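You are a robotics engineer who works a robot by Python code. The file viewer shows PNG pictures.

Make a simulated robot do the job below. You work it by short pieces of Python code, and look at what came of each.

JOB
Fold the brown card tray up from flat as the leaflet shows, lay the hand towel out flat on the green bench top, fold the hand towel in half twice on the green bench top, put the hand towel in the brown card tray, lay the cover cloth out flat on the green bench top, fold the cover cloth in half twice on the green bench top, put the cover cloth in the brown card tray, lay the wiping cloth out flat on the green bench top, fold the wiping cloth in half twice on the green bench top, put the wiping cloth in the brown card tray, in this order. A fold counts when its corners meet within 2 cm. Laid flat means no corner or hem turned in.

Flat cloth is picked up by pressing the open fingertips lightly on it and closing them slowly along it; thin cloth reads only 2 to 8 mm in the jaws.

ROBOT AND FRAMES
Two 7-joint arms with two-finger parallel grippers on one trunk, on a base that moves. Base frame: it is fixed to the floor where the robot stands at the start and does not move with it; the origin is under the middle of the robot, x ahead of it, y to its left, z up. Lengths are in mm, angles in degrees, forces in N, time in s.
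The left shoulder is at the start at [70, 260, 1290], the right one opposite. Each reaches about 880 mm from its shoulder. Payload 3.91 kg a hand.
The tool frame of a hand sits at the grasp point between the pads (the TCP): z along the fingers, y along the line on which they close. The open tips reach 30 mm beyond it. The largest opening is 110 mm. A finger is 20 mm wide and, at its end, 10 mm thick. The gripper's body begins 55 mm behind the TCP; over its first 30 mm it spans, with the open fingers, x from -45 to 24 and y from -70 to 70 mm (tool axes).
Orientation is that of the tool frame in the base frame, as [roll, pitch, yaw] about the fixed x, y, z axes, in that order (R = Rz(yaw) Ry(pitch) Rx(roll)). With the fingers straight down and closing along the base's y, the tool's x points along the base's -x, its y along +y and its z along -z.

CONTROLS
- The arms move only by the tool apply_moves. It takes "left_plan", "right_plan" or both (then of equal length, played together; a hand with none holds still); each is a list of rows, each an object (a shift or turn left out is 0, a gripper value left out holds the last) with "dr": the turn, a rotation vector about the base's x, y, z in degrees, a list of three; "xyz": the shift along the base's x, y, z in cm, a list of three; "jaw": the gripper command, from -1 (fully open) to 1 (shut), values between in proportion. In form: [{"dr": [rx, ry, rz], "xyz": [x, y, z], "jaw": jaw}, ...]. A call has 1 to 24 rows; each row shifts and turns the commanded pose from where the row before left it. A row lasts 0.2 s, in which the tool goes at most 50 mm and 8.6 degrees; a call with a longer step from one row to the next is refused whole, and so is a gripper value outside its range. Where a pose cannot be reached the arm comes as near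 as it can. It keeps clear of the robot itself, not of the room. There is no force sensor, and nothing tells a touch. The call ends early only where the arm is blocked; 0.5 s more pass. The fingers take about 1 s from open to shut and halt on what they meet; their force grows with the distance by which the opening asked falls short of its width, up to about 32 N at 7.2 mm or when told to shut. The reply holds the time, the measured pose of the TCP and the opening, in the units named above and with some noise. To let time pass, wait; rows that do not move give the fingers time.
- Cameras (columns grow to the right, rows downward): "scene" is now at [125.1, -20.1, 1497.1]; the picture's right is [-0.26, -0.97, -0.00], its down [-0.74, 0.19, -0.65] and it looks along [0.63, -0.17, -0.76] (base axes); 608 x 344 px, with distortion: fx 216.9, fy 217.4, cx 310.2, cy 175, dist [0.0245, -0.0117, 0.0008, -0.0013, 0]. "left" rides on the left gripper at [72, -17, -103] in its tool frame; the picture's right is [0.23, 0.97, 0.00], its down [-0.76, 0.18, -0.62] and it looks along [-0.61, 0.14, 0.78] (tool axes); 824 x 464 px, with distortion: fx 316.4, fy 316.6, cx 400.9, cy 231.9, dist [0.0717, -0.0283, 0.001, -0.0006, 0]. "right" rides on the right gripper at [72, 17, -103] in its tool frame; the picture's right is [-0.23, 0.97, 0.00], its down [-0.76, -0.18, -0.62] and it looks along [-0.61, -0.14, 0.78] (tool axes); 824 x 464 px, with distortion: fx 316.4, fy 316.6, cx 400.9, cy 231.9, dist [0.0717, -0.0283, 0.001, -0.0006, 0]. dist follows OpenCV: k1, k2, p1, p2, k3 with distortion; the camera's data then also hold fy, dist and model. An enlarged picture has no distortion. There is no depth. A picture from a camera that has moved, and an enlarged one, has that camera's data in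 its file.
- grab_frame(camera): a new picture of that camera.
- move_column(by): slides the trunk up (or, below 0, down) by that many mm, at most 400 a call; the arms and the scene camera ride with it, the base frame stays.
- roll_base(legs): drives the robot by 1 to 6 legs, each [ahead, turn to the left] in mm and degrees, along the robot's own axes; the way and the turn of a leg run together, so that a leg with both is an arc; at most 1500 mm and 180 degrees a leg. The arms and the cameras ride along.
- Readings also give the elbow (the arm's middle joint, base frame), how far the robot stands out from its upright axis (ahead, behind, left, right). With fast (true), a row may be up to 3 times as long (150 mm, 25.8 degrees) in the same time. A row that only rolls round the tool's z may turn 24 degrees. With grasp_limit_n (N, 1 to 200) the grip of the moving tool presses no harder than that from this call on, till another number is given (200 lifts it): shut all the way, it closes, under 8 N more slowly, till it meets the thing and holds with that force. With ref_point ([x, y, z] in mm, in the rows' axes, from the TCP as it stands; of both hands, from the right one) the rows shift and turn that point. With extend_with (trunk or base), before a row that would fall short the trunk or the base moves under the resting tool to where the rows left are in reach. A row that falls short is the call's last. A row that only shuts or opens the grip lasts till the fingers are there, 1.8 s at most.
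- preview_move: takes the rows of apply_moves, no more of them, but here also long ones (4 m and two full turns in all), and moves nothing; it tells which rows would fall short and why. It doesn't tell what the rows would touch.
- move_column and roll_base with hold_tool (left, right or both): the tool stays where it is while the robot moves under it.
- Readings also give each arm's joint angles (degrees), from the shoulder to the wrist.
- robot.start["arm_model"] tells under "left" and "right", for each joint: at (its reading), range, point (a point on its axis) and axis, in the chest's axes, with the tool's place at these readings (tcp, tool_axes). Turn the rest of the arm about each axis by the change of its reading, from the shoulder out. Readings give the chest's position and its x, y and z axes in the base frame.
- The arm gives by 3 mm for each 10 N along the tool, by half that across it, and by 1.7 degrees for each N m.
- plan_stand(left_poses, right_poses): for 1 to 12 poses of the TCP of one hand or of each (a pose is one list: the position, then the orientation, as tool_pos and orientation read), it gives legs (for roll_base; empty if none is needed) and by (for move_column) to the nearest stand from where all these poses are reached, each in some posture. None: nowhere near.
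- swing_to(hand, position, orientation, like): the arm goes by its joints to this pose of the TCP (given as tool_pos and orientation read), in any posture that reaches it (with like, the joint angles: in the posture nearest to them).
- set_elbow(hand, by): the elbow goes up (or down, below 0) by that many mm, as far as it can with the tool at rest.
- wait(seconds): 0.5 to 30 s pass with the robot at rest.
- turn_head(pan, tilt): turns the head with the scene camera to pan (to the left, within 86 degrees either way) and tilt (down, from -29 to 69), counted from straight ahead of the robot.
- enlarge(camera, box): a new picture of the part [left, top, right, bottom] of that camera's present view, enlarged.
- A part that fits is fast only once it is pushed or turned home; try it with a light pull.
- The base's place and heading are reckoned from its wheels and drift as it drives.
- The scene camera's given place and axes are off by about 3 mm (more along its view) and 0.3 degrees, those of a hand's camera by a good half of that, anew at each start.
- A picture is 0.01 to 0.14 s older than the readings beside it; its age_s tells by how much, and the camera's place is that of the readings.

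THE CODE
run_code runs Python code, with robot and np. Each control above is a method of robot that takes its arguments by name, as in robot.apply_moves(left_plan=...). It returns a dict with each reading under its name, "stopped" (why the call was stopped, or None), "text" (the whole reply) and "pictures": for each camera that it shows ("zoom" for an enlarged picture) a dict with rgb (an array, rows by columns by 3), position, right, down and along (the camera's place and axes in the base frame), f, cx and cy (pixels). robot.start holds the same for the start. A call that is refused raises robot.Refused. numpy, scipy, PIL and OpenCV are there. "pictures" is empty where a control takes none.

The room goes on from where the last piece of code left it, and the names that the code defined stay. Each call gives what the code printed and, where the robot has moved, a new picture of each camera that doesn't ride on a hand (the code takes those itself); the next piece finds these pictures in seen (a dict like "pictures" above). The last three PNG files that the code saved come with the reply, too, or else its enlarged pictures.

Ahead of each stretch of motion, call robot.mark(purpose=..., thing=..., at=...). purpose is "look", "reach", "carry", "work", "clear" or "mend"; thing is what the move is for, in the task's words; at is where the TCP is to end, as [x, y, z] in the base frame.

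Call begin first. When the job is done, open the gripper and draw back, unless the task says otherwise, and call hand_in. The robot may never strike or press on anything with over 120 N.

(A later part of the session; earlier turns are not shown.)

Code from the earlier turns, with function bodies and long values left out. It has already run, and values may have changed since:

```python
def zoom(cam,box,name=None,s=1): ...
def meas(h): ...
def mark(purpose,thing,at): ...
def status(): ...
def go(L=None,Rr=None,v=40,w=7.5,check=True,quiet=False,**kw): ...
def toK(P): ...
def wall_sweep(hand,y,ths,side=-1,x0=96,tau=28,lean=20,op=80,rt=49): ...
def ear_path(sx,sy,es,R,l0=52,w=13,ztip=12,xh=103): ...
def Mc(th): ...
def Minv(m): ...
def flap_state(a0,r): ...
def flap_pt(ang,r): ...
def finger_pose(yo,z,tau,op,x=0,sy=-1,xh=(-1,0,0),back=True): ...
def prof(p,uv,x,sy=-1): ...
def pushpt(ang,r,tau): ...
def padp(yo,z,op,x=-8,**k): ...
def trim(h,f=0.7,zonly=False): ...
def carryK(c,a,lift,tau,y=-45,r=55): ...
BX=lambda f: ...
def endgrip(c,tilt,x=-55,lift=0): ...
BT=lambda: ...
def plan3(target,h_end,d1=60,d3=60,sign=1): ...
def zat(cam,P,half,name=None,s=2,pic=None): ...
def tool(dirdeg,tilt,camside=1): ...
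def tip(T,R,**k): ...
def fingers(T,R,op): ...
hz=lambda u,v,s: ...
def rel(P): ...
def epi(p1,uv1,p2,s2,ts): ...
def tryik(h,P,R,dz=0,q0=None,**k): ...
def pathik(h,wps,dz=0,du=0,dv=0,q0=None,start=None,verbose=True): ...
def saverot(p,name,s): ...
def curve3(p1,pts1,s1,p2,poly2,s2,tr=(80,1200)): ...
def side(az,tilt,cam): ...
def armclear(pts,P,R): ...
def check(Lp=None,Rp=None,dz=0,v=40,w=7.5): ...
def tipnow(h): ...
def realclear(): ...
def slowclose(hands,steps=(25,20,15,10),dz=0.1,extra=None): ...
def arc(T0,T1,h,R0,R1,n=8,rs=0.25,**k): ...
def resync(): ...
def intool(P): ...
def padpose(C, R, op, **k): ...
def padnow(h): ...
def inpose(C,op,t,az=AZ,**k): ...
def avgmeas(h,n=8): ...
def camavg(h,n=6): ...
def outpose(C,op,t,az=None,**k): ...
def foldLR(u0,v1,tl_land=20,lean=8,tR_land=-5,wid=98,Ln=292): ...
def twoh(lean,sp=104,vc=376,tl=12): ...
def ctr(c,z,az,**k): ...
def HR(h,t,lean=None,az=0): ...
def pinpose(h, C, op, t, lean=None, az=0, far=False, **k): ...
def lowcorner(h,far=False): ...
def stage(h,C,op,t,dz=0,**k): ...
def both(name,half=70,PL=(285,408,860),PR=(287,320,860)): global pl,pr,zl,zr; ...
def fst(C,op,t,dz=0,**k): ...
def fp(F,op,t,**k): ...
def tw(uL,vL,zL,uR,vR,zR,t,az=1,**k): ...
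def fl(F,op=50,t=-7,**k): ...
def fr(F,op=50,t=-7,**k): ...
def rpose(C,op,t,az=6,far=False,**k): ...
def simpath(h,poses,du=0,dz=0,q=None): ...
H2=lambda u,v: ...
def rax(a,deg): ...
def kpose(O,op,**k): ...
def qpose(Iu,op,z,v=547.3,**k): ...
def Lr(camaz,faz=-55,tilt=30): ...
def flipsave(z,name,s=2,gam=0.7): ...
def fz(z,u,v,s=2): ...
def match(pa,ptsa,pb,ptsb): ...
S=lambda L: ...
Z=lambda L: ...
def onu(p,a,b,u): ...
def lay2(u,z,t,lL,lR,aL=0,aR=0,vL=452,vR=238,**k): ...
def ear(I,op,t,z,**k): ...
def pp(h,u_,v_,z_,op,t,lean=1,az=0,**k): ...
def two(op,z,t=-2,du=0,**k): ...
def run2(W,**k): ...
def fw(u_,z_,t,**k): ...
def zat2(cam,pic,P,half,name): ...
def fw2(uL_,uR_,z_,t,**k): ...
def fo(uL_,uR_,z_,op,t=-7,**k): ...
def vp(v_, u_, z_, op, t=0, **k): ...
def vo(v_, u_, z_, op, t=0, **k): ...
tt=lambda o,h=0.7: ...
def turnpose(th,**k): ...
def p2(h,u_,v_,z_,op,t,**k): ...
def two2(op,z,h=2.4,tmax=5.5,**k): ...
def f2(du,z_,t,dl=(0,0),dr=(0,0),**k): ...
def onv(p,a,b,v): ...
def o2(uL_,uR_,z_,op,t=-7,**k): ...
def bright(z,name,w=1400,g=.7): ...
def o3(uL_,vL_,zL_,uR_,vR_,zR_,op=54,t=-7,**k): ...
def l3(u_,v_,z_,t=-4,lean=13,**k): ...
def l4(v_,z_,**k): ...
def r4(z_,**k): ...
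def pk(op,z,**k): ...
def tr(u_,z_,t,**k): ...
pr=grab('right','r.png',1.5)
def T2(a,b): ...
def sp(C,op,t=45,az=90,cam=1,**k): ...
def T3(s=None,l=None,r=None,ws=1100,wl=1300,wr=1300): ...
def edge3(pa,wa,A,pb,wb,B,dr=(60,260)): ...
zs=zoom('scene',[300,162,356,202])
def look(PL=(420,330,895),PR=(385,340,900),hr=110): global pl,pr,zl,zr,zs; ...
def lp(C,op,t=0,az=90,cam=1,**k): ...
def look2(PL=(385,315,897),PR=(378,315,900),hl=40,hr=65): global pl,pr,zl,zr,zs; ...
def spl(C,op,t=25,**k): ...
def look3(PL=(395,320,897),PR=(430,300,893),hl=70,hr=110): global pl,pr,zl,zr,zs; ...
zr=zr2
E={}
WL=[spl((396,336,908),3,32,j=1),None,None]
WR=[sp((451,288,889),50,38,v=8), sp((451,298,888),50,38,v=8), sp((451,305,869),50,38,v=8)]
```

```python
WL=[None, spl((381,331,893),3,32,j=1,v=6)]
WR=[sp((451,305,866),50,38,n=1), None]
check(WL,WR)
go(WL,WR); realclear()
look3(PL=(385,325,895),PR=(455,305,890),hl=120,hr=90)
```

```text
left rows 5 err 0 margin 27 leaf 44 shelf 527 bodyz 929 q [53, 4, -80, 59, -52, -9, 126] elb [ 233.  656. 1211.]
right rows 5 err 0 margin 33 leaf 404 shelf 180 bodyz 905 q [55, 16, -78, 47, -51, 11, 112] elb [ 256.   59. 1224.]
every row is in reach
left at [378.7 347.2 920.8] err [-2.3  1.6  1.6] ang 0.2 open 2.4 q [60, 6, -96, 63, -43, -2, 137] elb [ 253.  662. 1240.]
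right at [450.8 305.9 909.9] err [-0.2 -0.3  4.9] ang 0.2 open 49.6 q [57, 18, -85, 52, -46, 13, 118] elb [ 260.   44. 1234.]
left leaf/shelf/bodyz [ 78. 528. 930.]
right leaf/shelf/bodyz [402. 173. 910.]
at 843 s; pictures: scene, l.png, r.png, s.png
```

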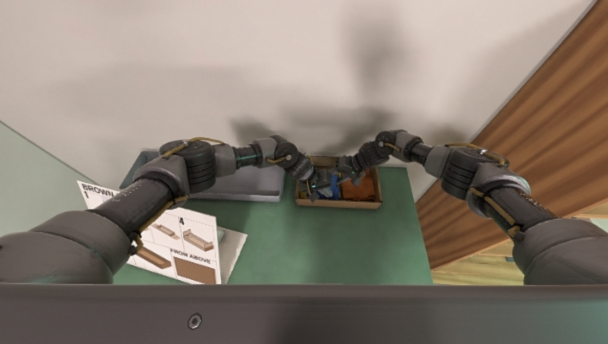

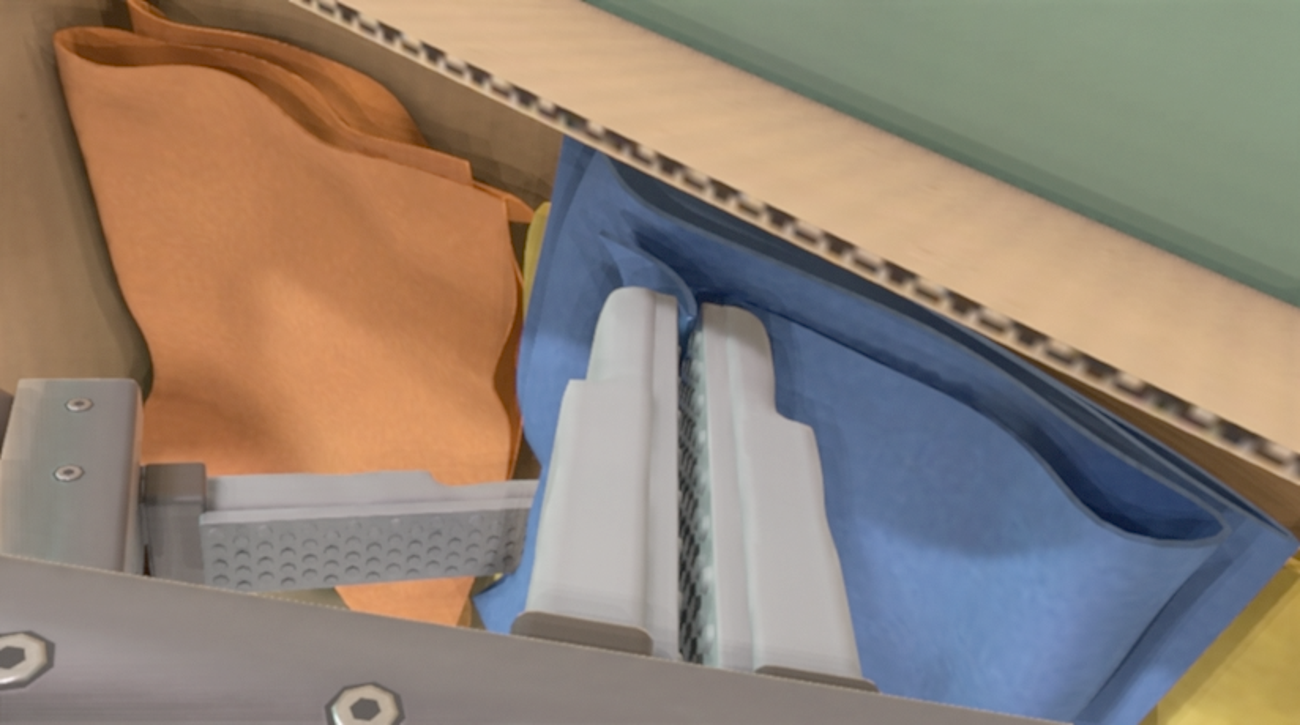

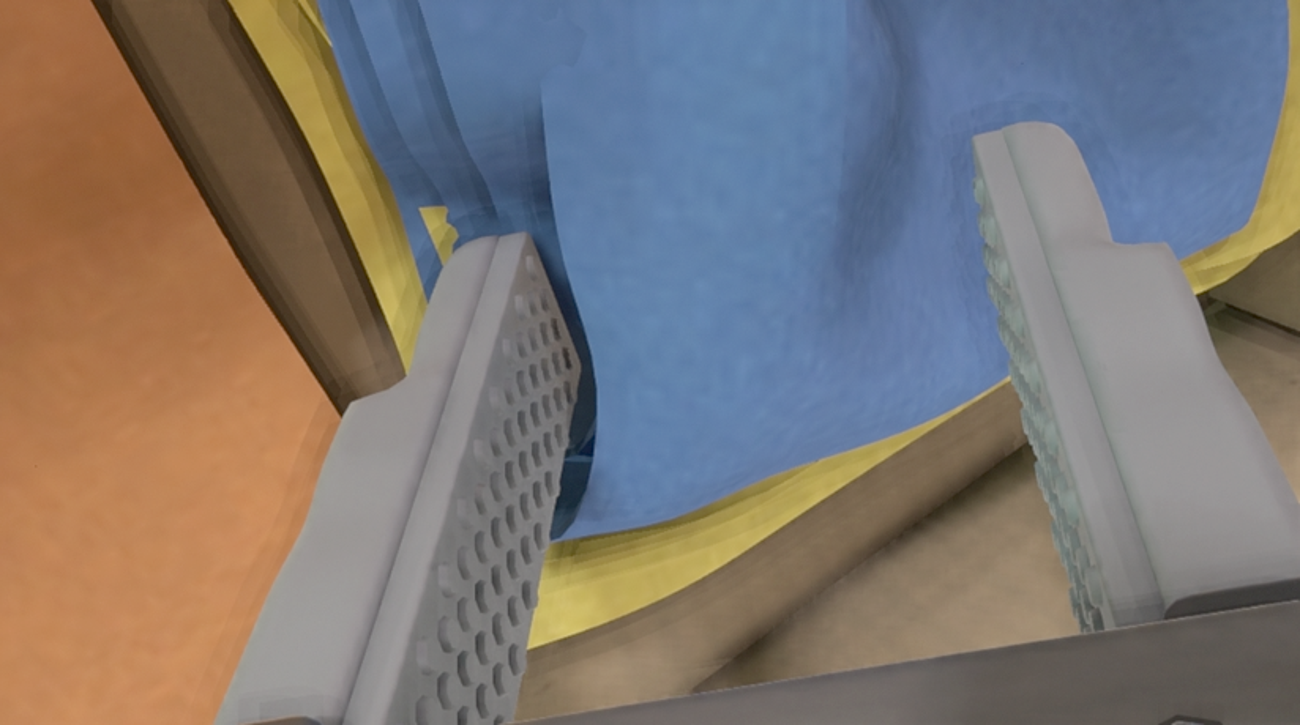

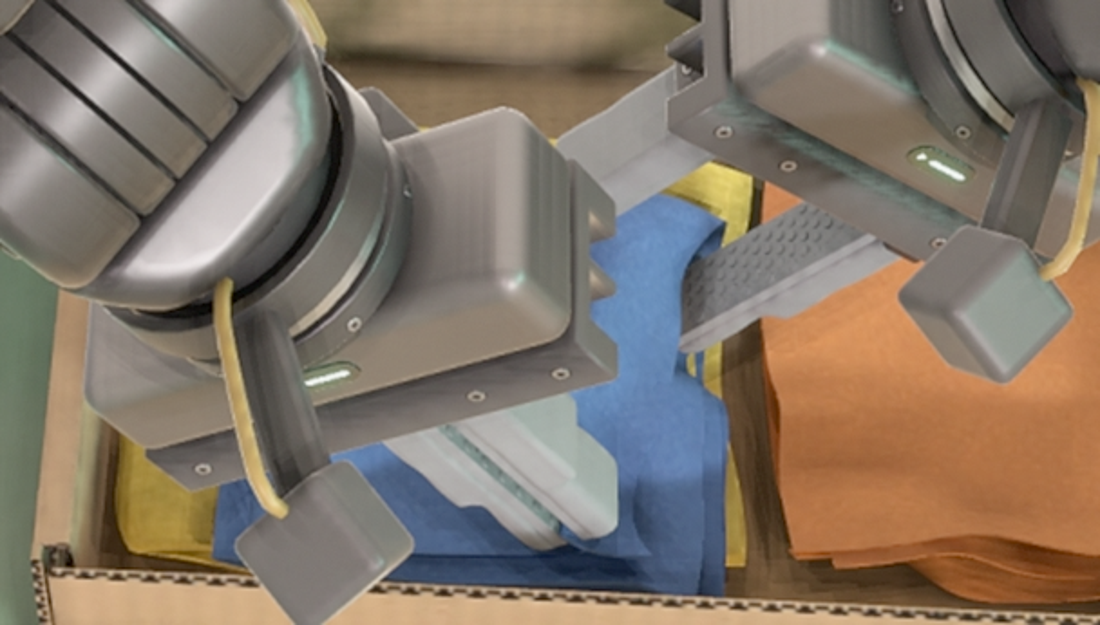

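```python
WL=[spl((375,329,890),3,32,j=1,n=3)]
WR=[sp((451,305,869),50,38,n=3)]
check(WL,WR)
go(WL,WR); realclear()
look3(PL=(385,325,895),PR=(455,305,890),hl=120,hr=90)
```

```text
left rows 3 err 0 margin 28 leaf 49 shelf 525 bodyz 926 q [55, 5, -85, 60, -49, -7, 129] elb [ 236.  659. 1215.]
right rows 3 err 0 margin 34 leaf 403 shelf 179 bodyz 906 q [55, 17, -81, 48, -50, 12, 114] elb [ 257.   56. 1227.]
every row is in reach
left at [373.  342.9 917.4] err [-2.  -0.7  1.2] ang 0.2 open 2.4 q [59, 6, -96, 64, -42, -3, 137] elb [ 250.  664. 1235.]
right at [450.5 306.  911.8] err [-0.5 -0.3  3.8] ang 0.2 open 49.5 q [57, 18, -85, 52, -46, 13, 119] elb [ 263.   43. 1235.]
left leaf/shelf/bodyz [ 74. 524. 927.]
right leaf/shelf/bodyz [401. 171. 912.]
at 844 s; pictures: scene, l.png, r.png, s.png
```

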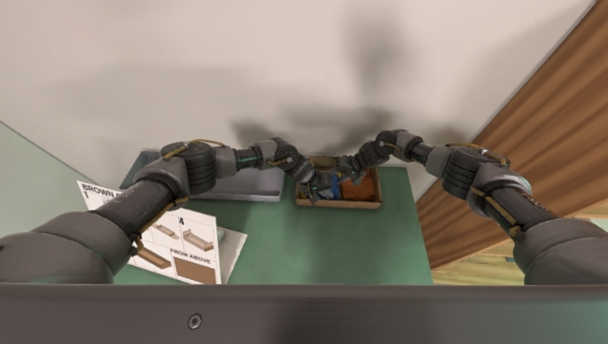

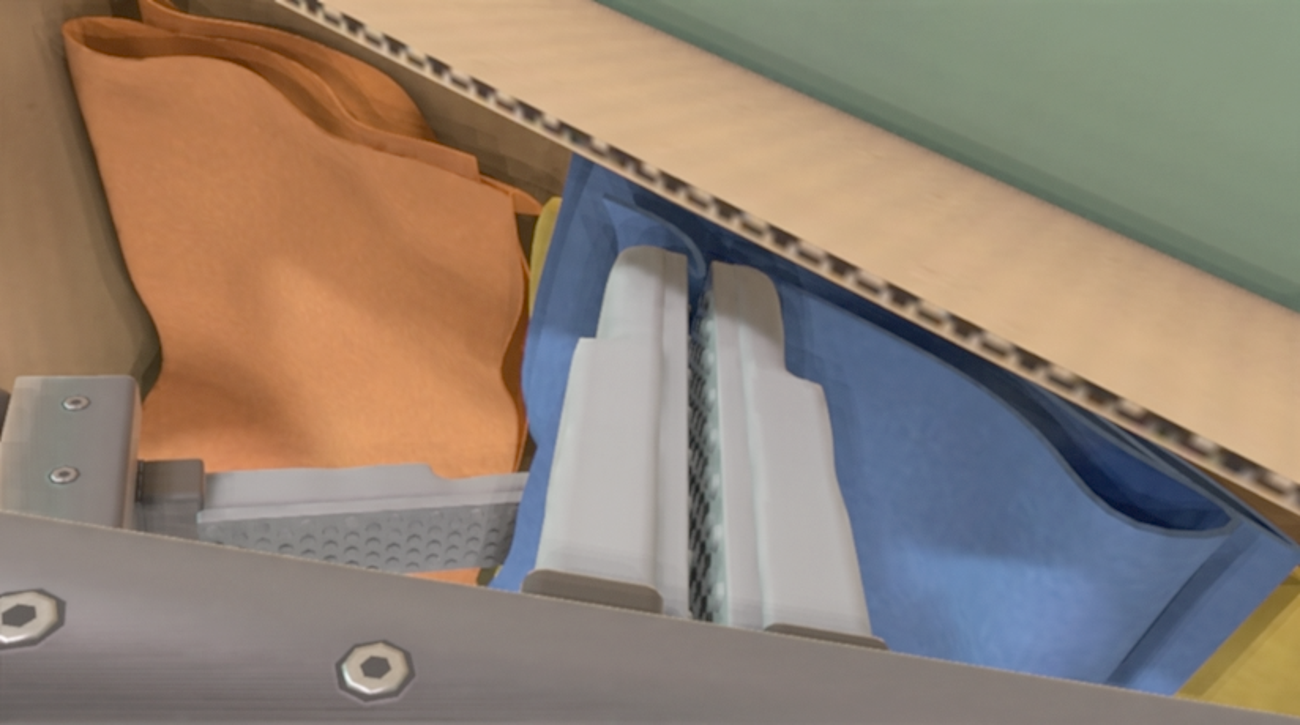

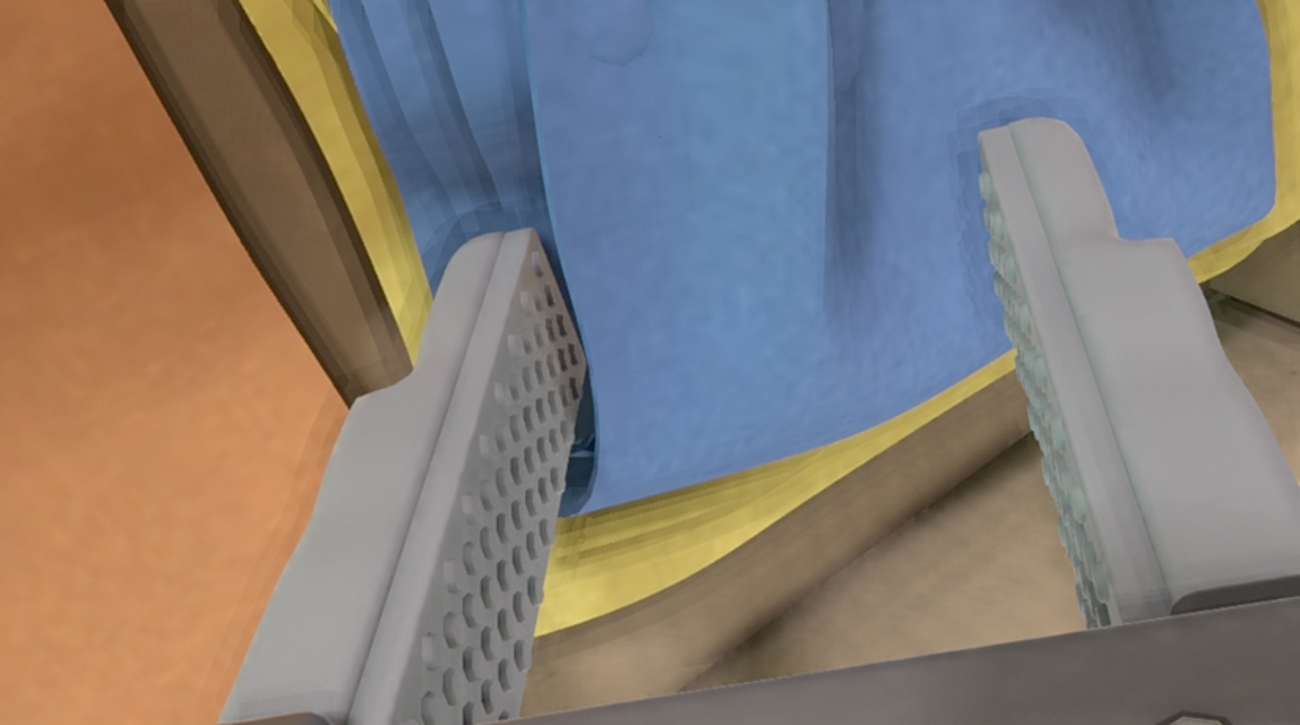

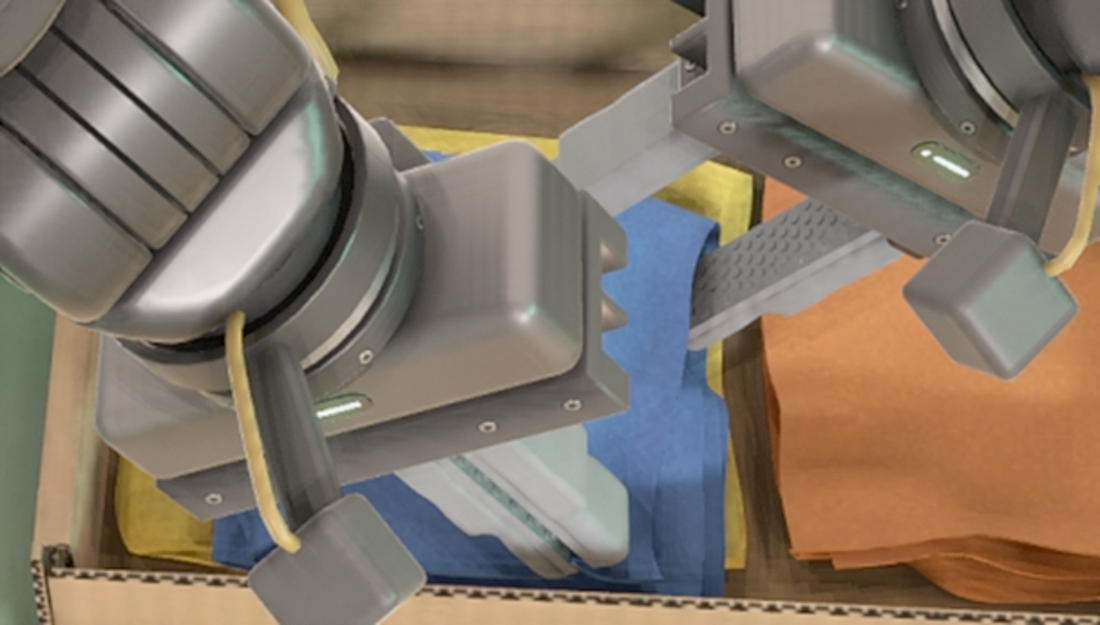

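```python
WR=[sp((451,305,869),50,38,n=10), sp((452,286,895),46,34,v=16), sp((466,298,912),36,18,v=16), sp((469,301,895),36,9,v=12), sp((469,301,871),36,7,v=8)]
WL=[spl((375,328,887),3,32,j=1,n=10),None,None,None,None]
check(WL,WR)
go(WL,WR); realclear()
look3(PL=(385,325,895),PR=(465,320,885),hl=120,hr=110)
```

```text
left rows 21 err 0 margin 26 leaf 11 shelf 524 bodyz 923 q [47, 3, -65, 56, -58, -18, 115] elb [ 211.  646. 1183.]
right rows 21 err 0 margin 17 leaf 370 shelf 160 bodyz 908 q [62, -2, -80, 25, -65, -14, 112] elb [ 279.  182. 1259.]
every row is in reach
left at [374.8 341.8 912.9] err [-0.2 -0.8 -0.3] ang 0.3 open 2.4 q [59, 5, -96, 63, -42, -2, 137] elb [ 251.  661. 1235.]
right at [469.2 315.4 907.8] err [0.2 0.2 4.8] ang 0.2 open 35.6 q [66, 0, -99, 34, -61, -1, 127] elb [ 290.  171. 1273.]
left leaf/shelf/bodyz [ 71. 523. 922.]
right leaf/shelf/bodyz [370. 280. 954.]
at 849 s; pictures: scene, l.png, r.png, s.png
```

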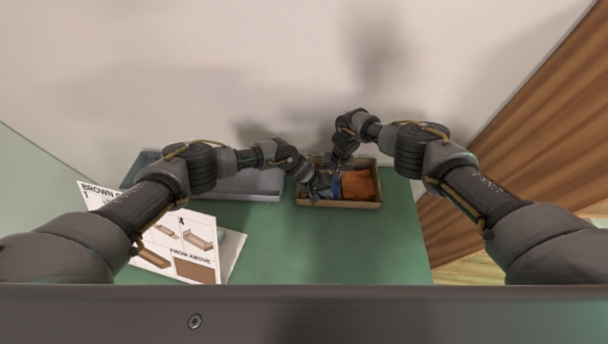

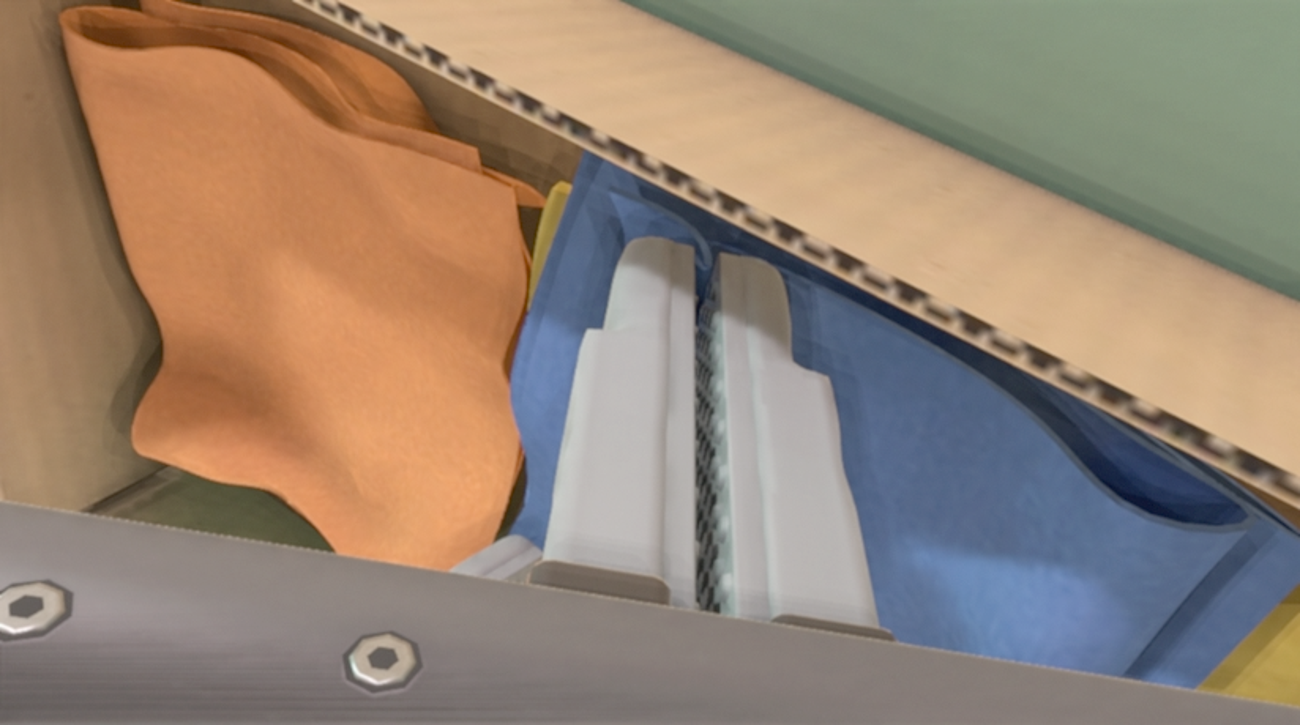

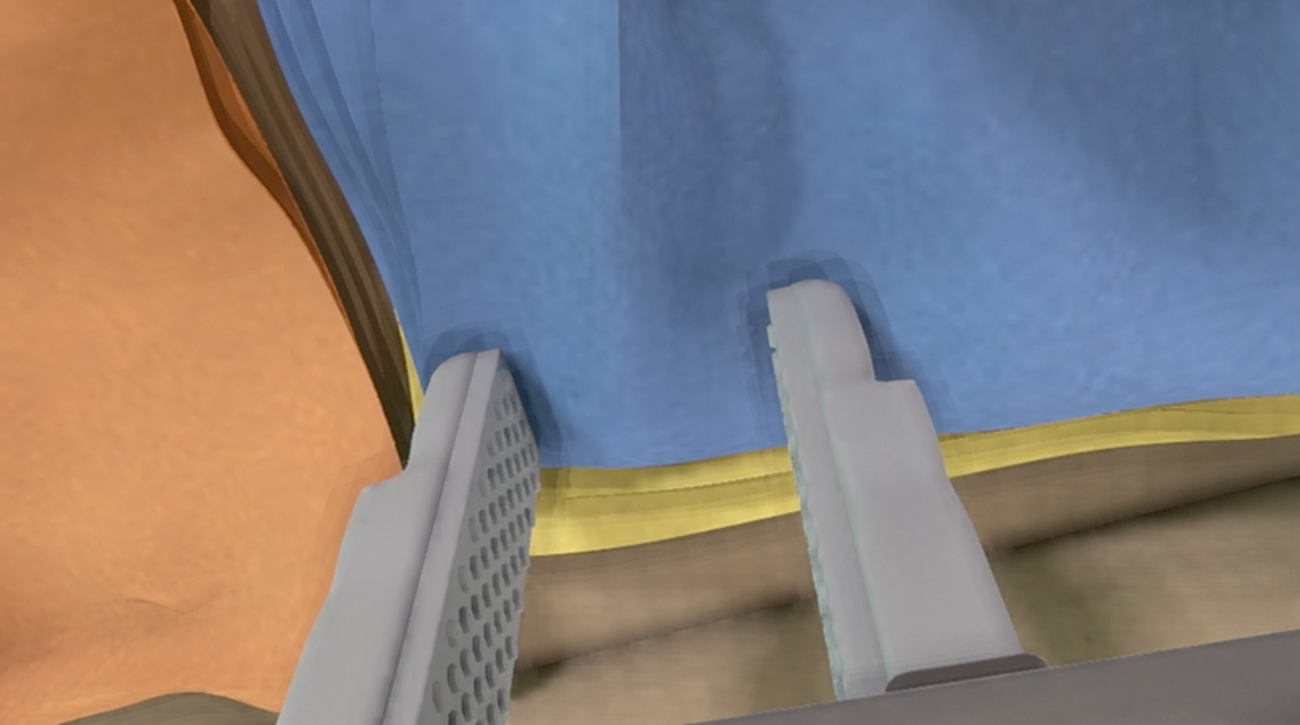

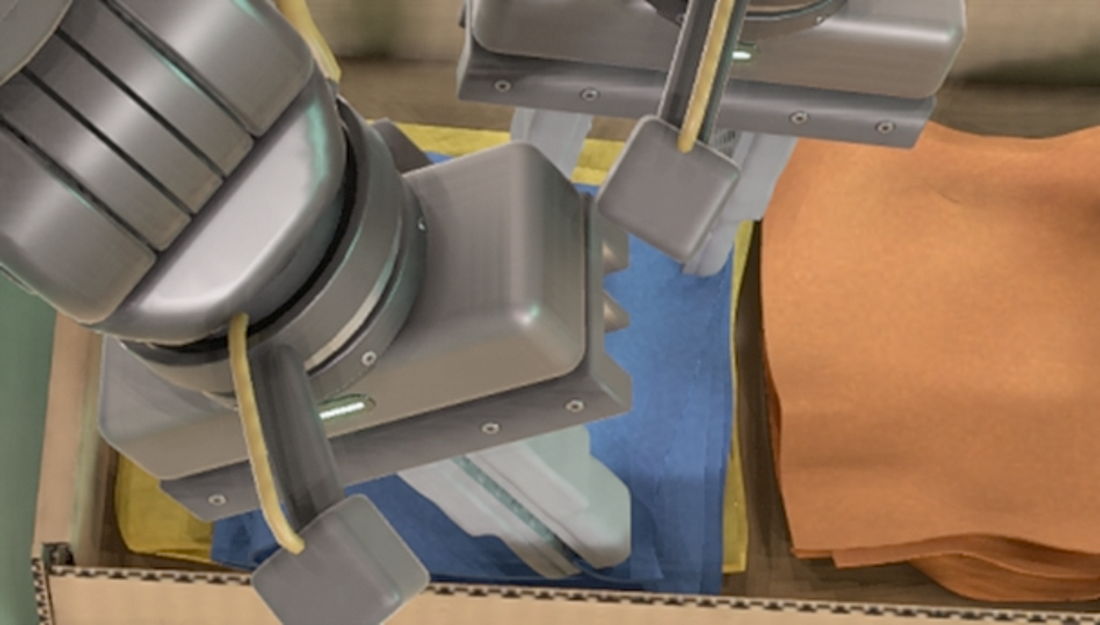

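```python
bright(pr,'r.png',1300,.65)
z=zoom('scene',[322,164,342,184]); bright(z,'s.png',800)
print(pr['position'], meas('left')[0]); status()
```

```text
[ 397.2  319.2 1013.3] [374.8 341.8 912.9]
left at [374.8 341.8 912.9] err [-0.2 -0.8 -0.3] ang 0.3 open 2.4 q [59, 5, -96, 63, -42, -2, 137] elb [ 251.  661. 1235.]
right at [469.2 315.4 907.8] err [0.2 0.2 4.8] ang 0.2 open 35.6 q [66, 0, -99, 34, -61, -1, 127] elb [ 290.  171. 1273.]
at 849 s; pictures: r.png, s.png
```

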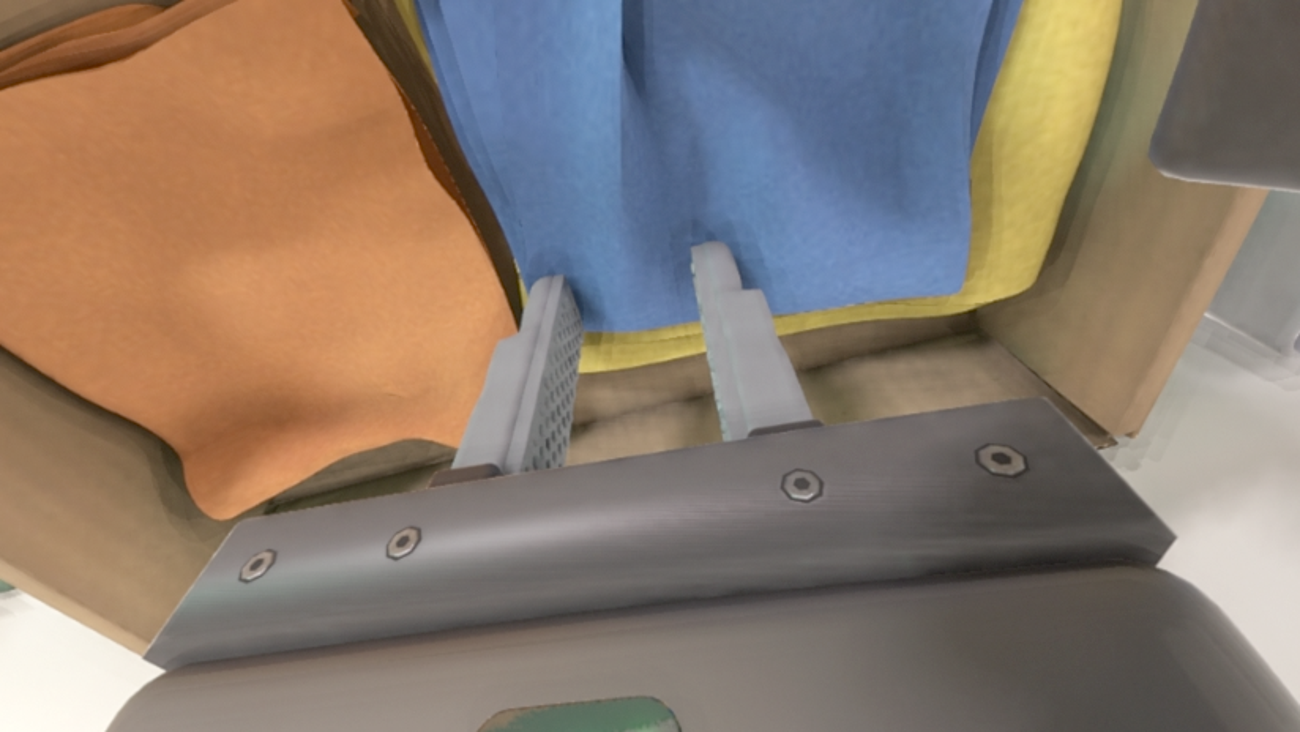

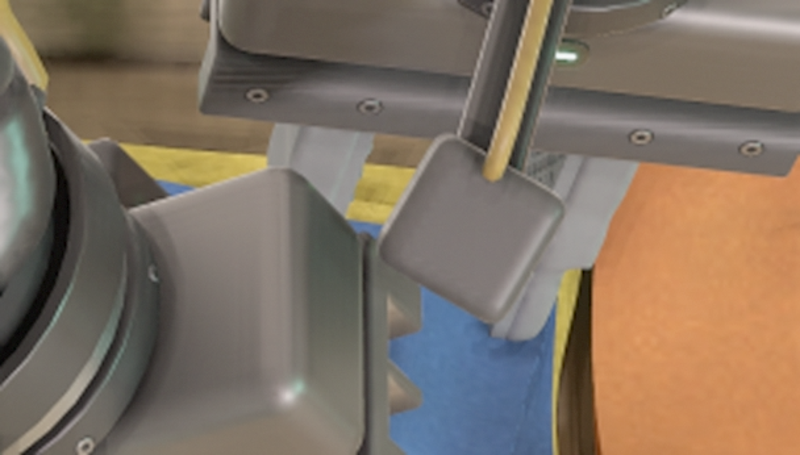

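```python
robot.wait(seconds=3.5)
WR=[sp((469,298,897),36,12,v=12), sp((440,250,935),36,32,v=25)]
check(None,WR)
go(None,WR); realclear()
look3(PL=(385,325,895),PR=(400,305,890),hl=120,hr=110)
```

```text
right rows 7 err 0 margin 20 leaf 373 shelf 106 bodyz 956 q [58, 29, -74, 69, -60, 1, 122] elb [ 251.  -18. 1253.]
every row is in reach
left at [375.  341.9 912.8] err [ 0.  -0.8 -0.4] ang 0.3 open 2.4 q [59, 5, -96, 63, -42, -2, 137] elb [ 253.  659. 1235.]
right at [441.3 251.1 972.7] err [1.3 1.7 2.7] ang 0.3 open 35.6 q [62, 30, -85, 72, -53, 5, 128] elb [ 262.  -24. 1276.]
left leaf/shelf/bodyz [ 72. 523. 922.]
right leaf/shelf/bodyz [421. 101. 982.]
at 855 s; pictures: scene, l.png, r.png, s.png
```

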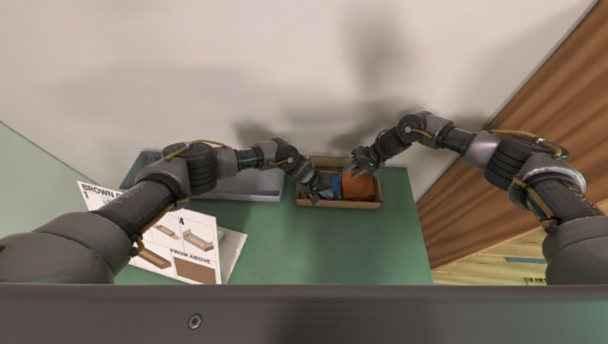

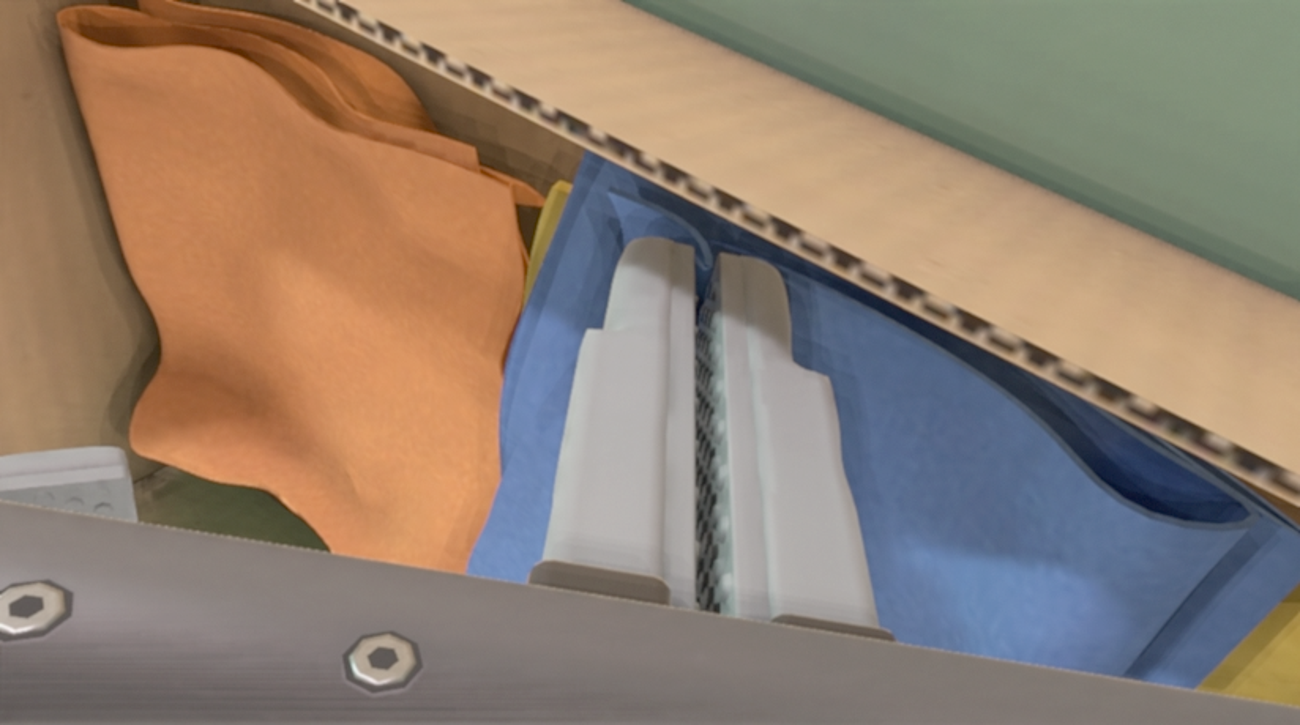

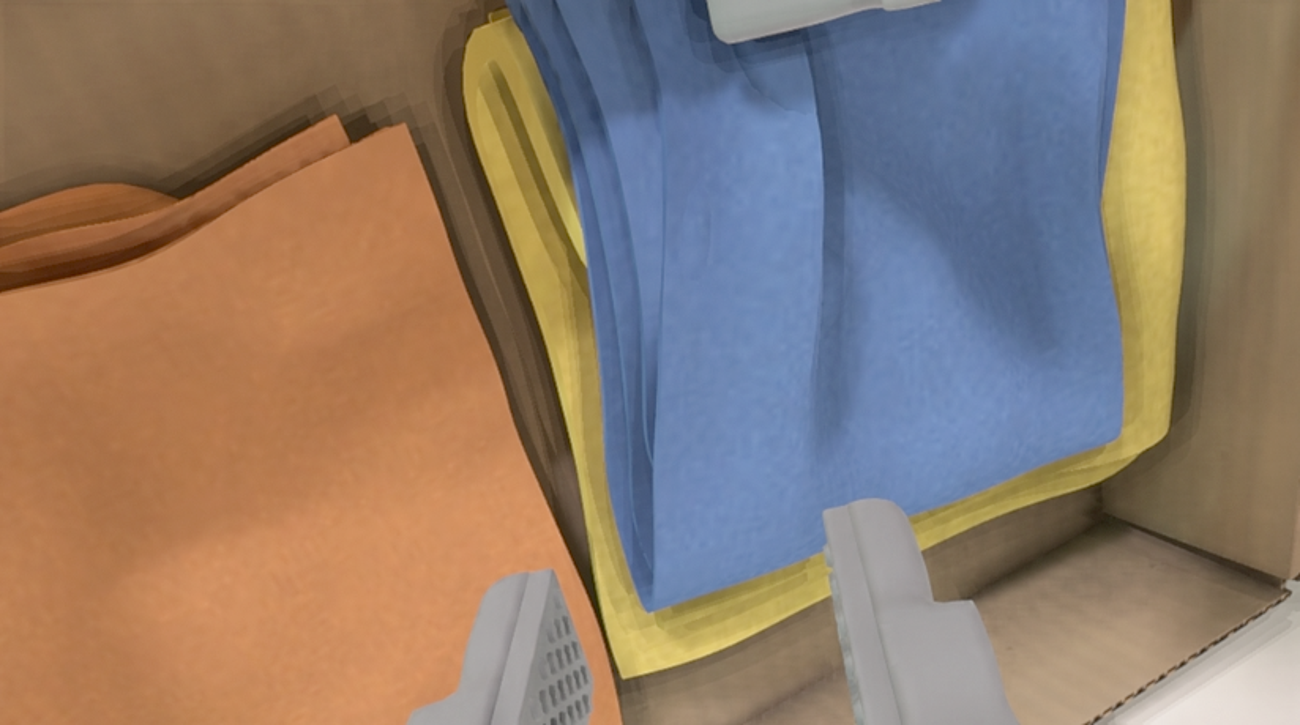

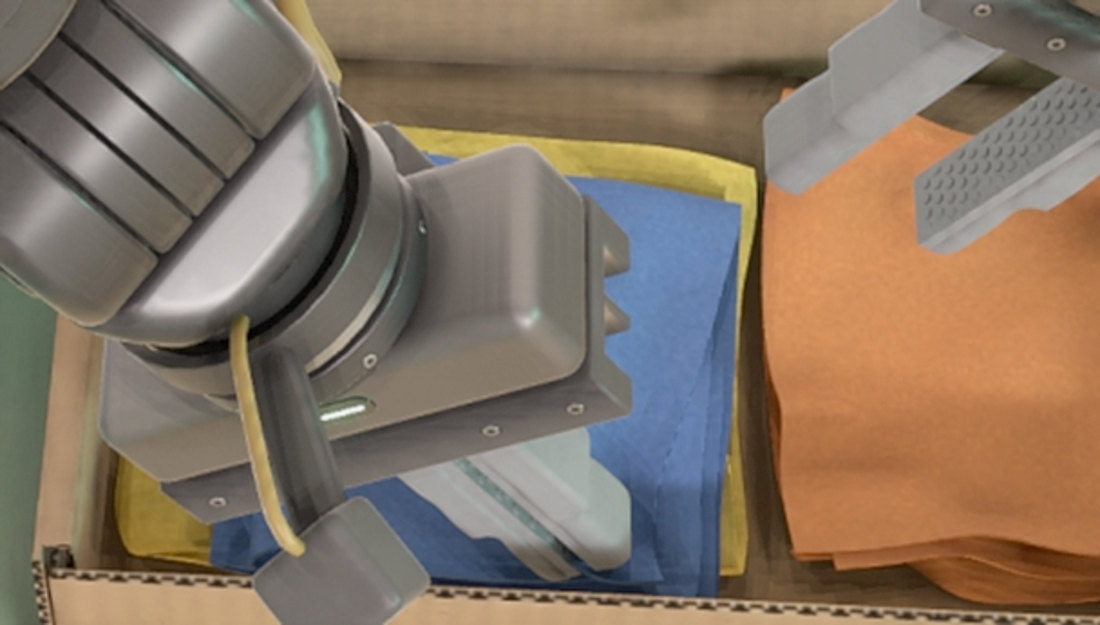

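```python
WL=[spl((375,321,887),3,32,j=1,n=2), spl((375,327,887),16,28,n=3), spl((378,336,915),20,26,v=14), spl((440,375,965),30,24,v=30)]
check(WL,None)
mark('clear','wiping cloth',(440,375,1000))
go(WL,None); realclear()
look3(PL=(385,330,890),PR=(385,305,890),hl=75,hr=75)
```

```text
left rows 11 err 0 margin 15 leaf 47 shelf 510 bodyz 923 q [63, 2, -73, 53, -69, -13, 127] elb [ 270.  640. 1268.]
every row is in reach
left at [ 438.7  372.7 1000.4] err [-1.3 -0.8  1.9] ang 0.3 open 30.0 q [72, 3, -94, 59, -56, 2, 141] elb [ 289.  647. 1310.]
right at [441.3 250.5 972.7] err [1.3 1.2 2.7] ang 0.3 open 35.6 q [62, 30, -85, 72, -53, 5, 128] elb [ 262.  -24. 1276.]
left leaf/shelf/bodyz [ 155.  544. 1022.]
right leaf/shelf/bodyz [421. 100. 982.]
at 858 s; pictures: scene, l.png, r.png, s.png
```

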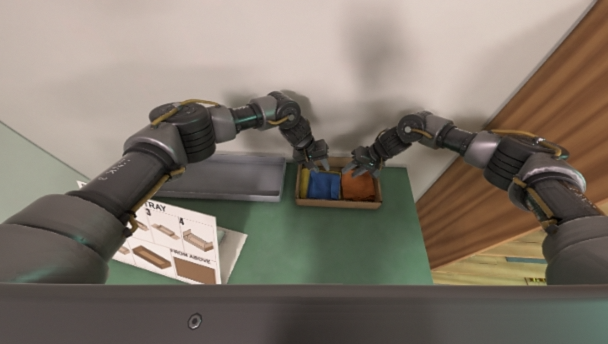

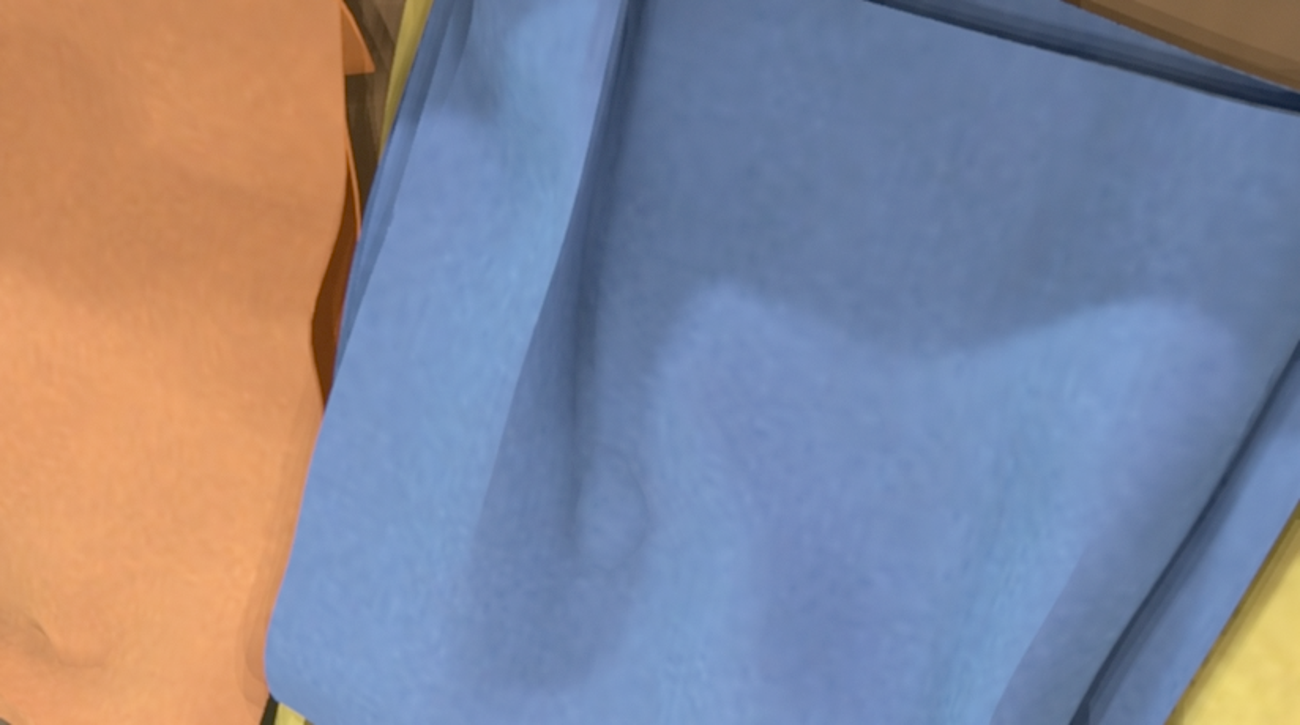

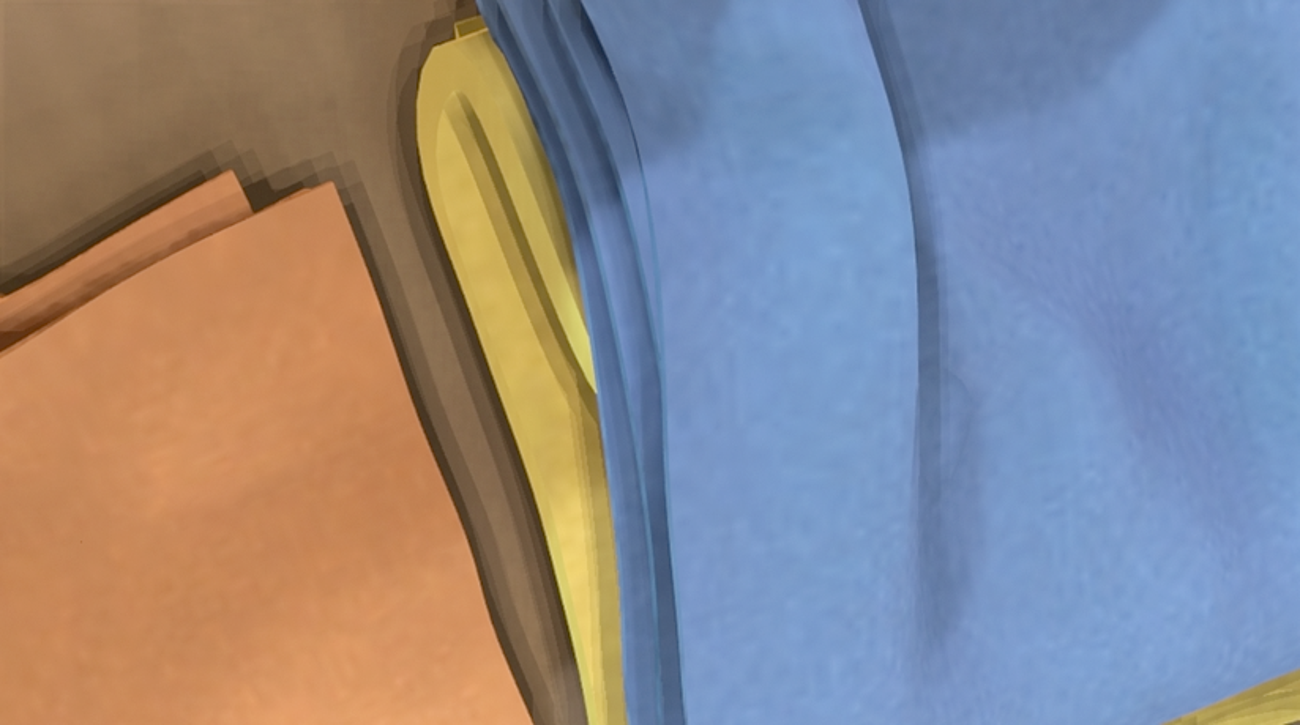

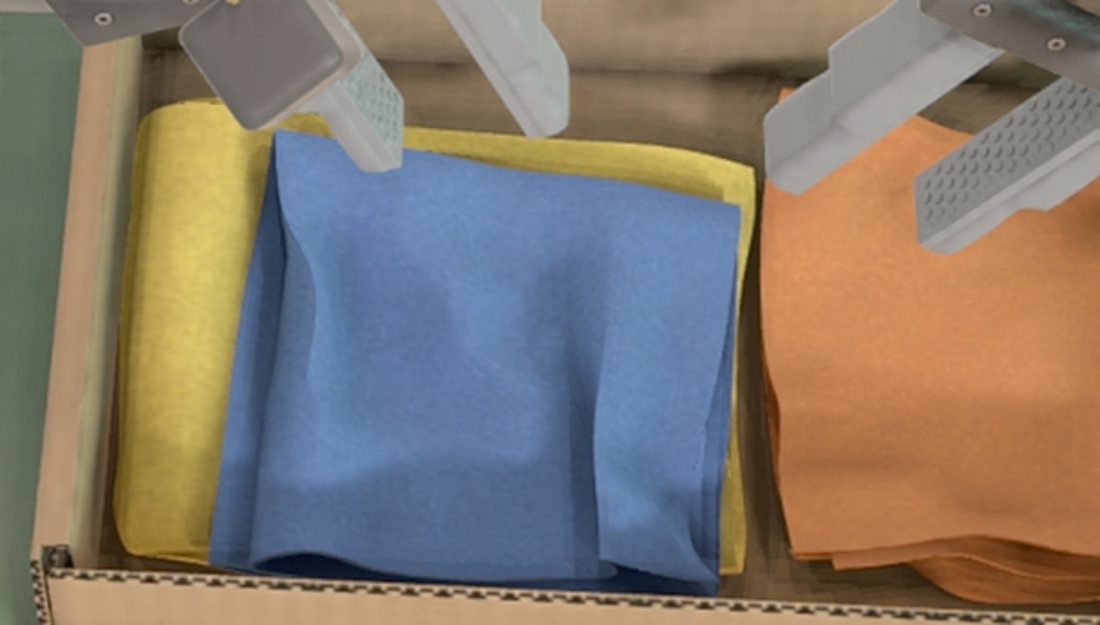

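```python
WL=[spl((402,392,985),50,24)]; WR=[sp((402,232,970),50,32)]
check(WL,WR)
go(WL,WR); realclear()
look3(PL=(362,303,886),PR=(362,303,886),hl=32,hr=32)
```

```text
left rows 2 err 0 margin 21 leaf 138 shelf 548 bodyz 1032 q [69, 9, -86, 74, -63, -7, 146] elb [ 279.  687. 1296.]
right rows 2 err 0 margin 26 leaf 410 shelf 57 bodyz 999 q [61, 37, -79, 87, -58, 0, 134] elb [ 240.  -67. 1281.]
every row is in reach
left at [ 401.6  382.5 1024.1] err [-0.4  1.1  1.5] ang 0.2 open 50.4 q [72, 9, -93, 75, -58, -4, 149] elb [ 283.  689. 1316.]
right at [ 402.9  239.4 1011.9] err [0.9 2.1 3.2] ang 0.3 open 50.4 q [62, 37, -81, 88, -56, 0, 135] elb [ 243.  -64. 1288.]
left leaf/shelf/bodyz [ 156.  553. 1045.]
right leaf/shelf/bodyz [ 408.   57. 1022.]
at 859 s; pictures: scene, l.png, r.png, s.png
```

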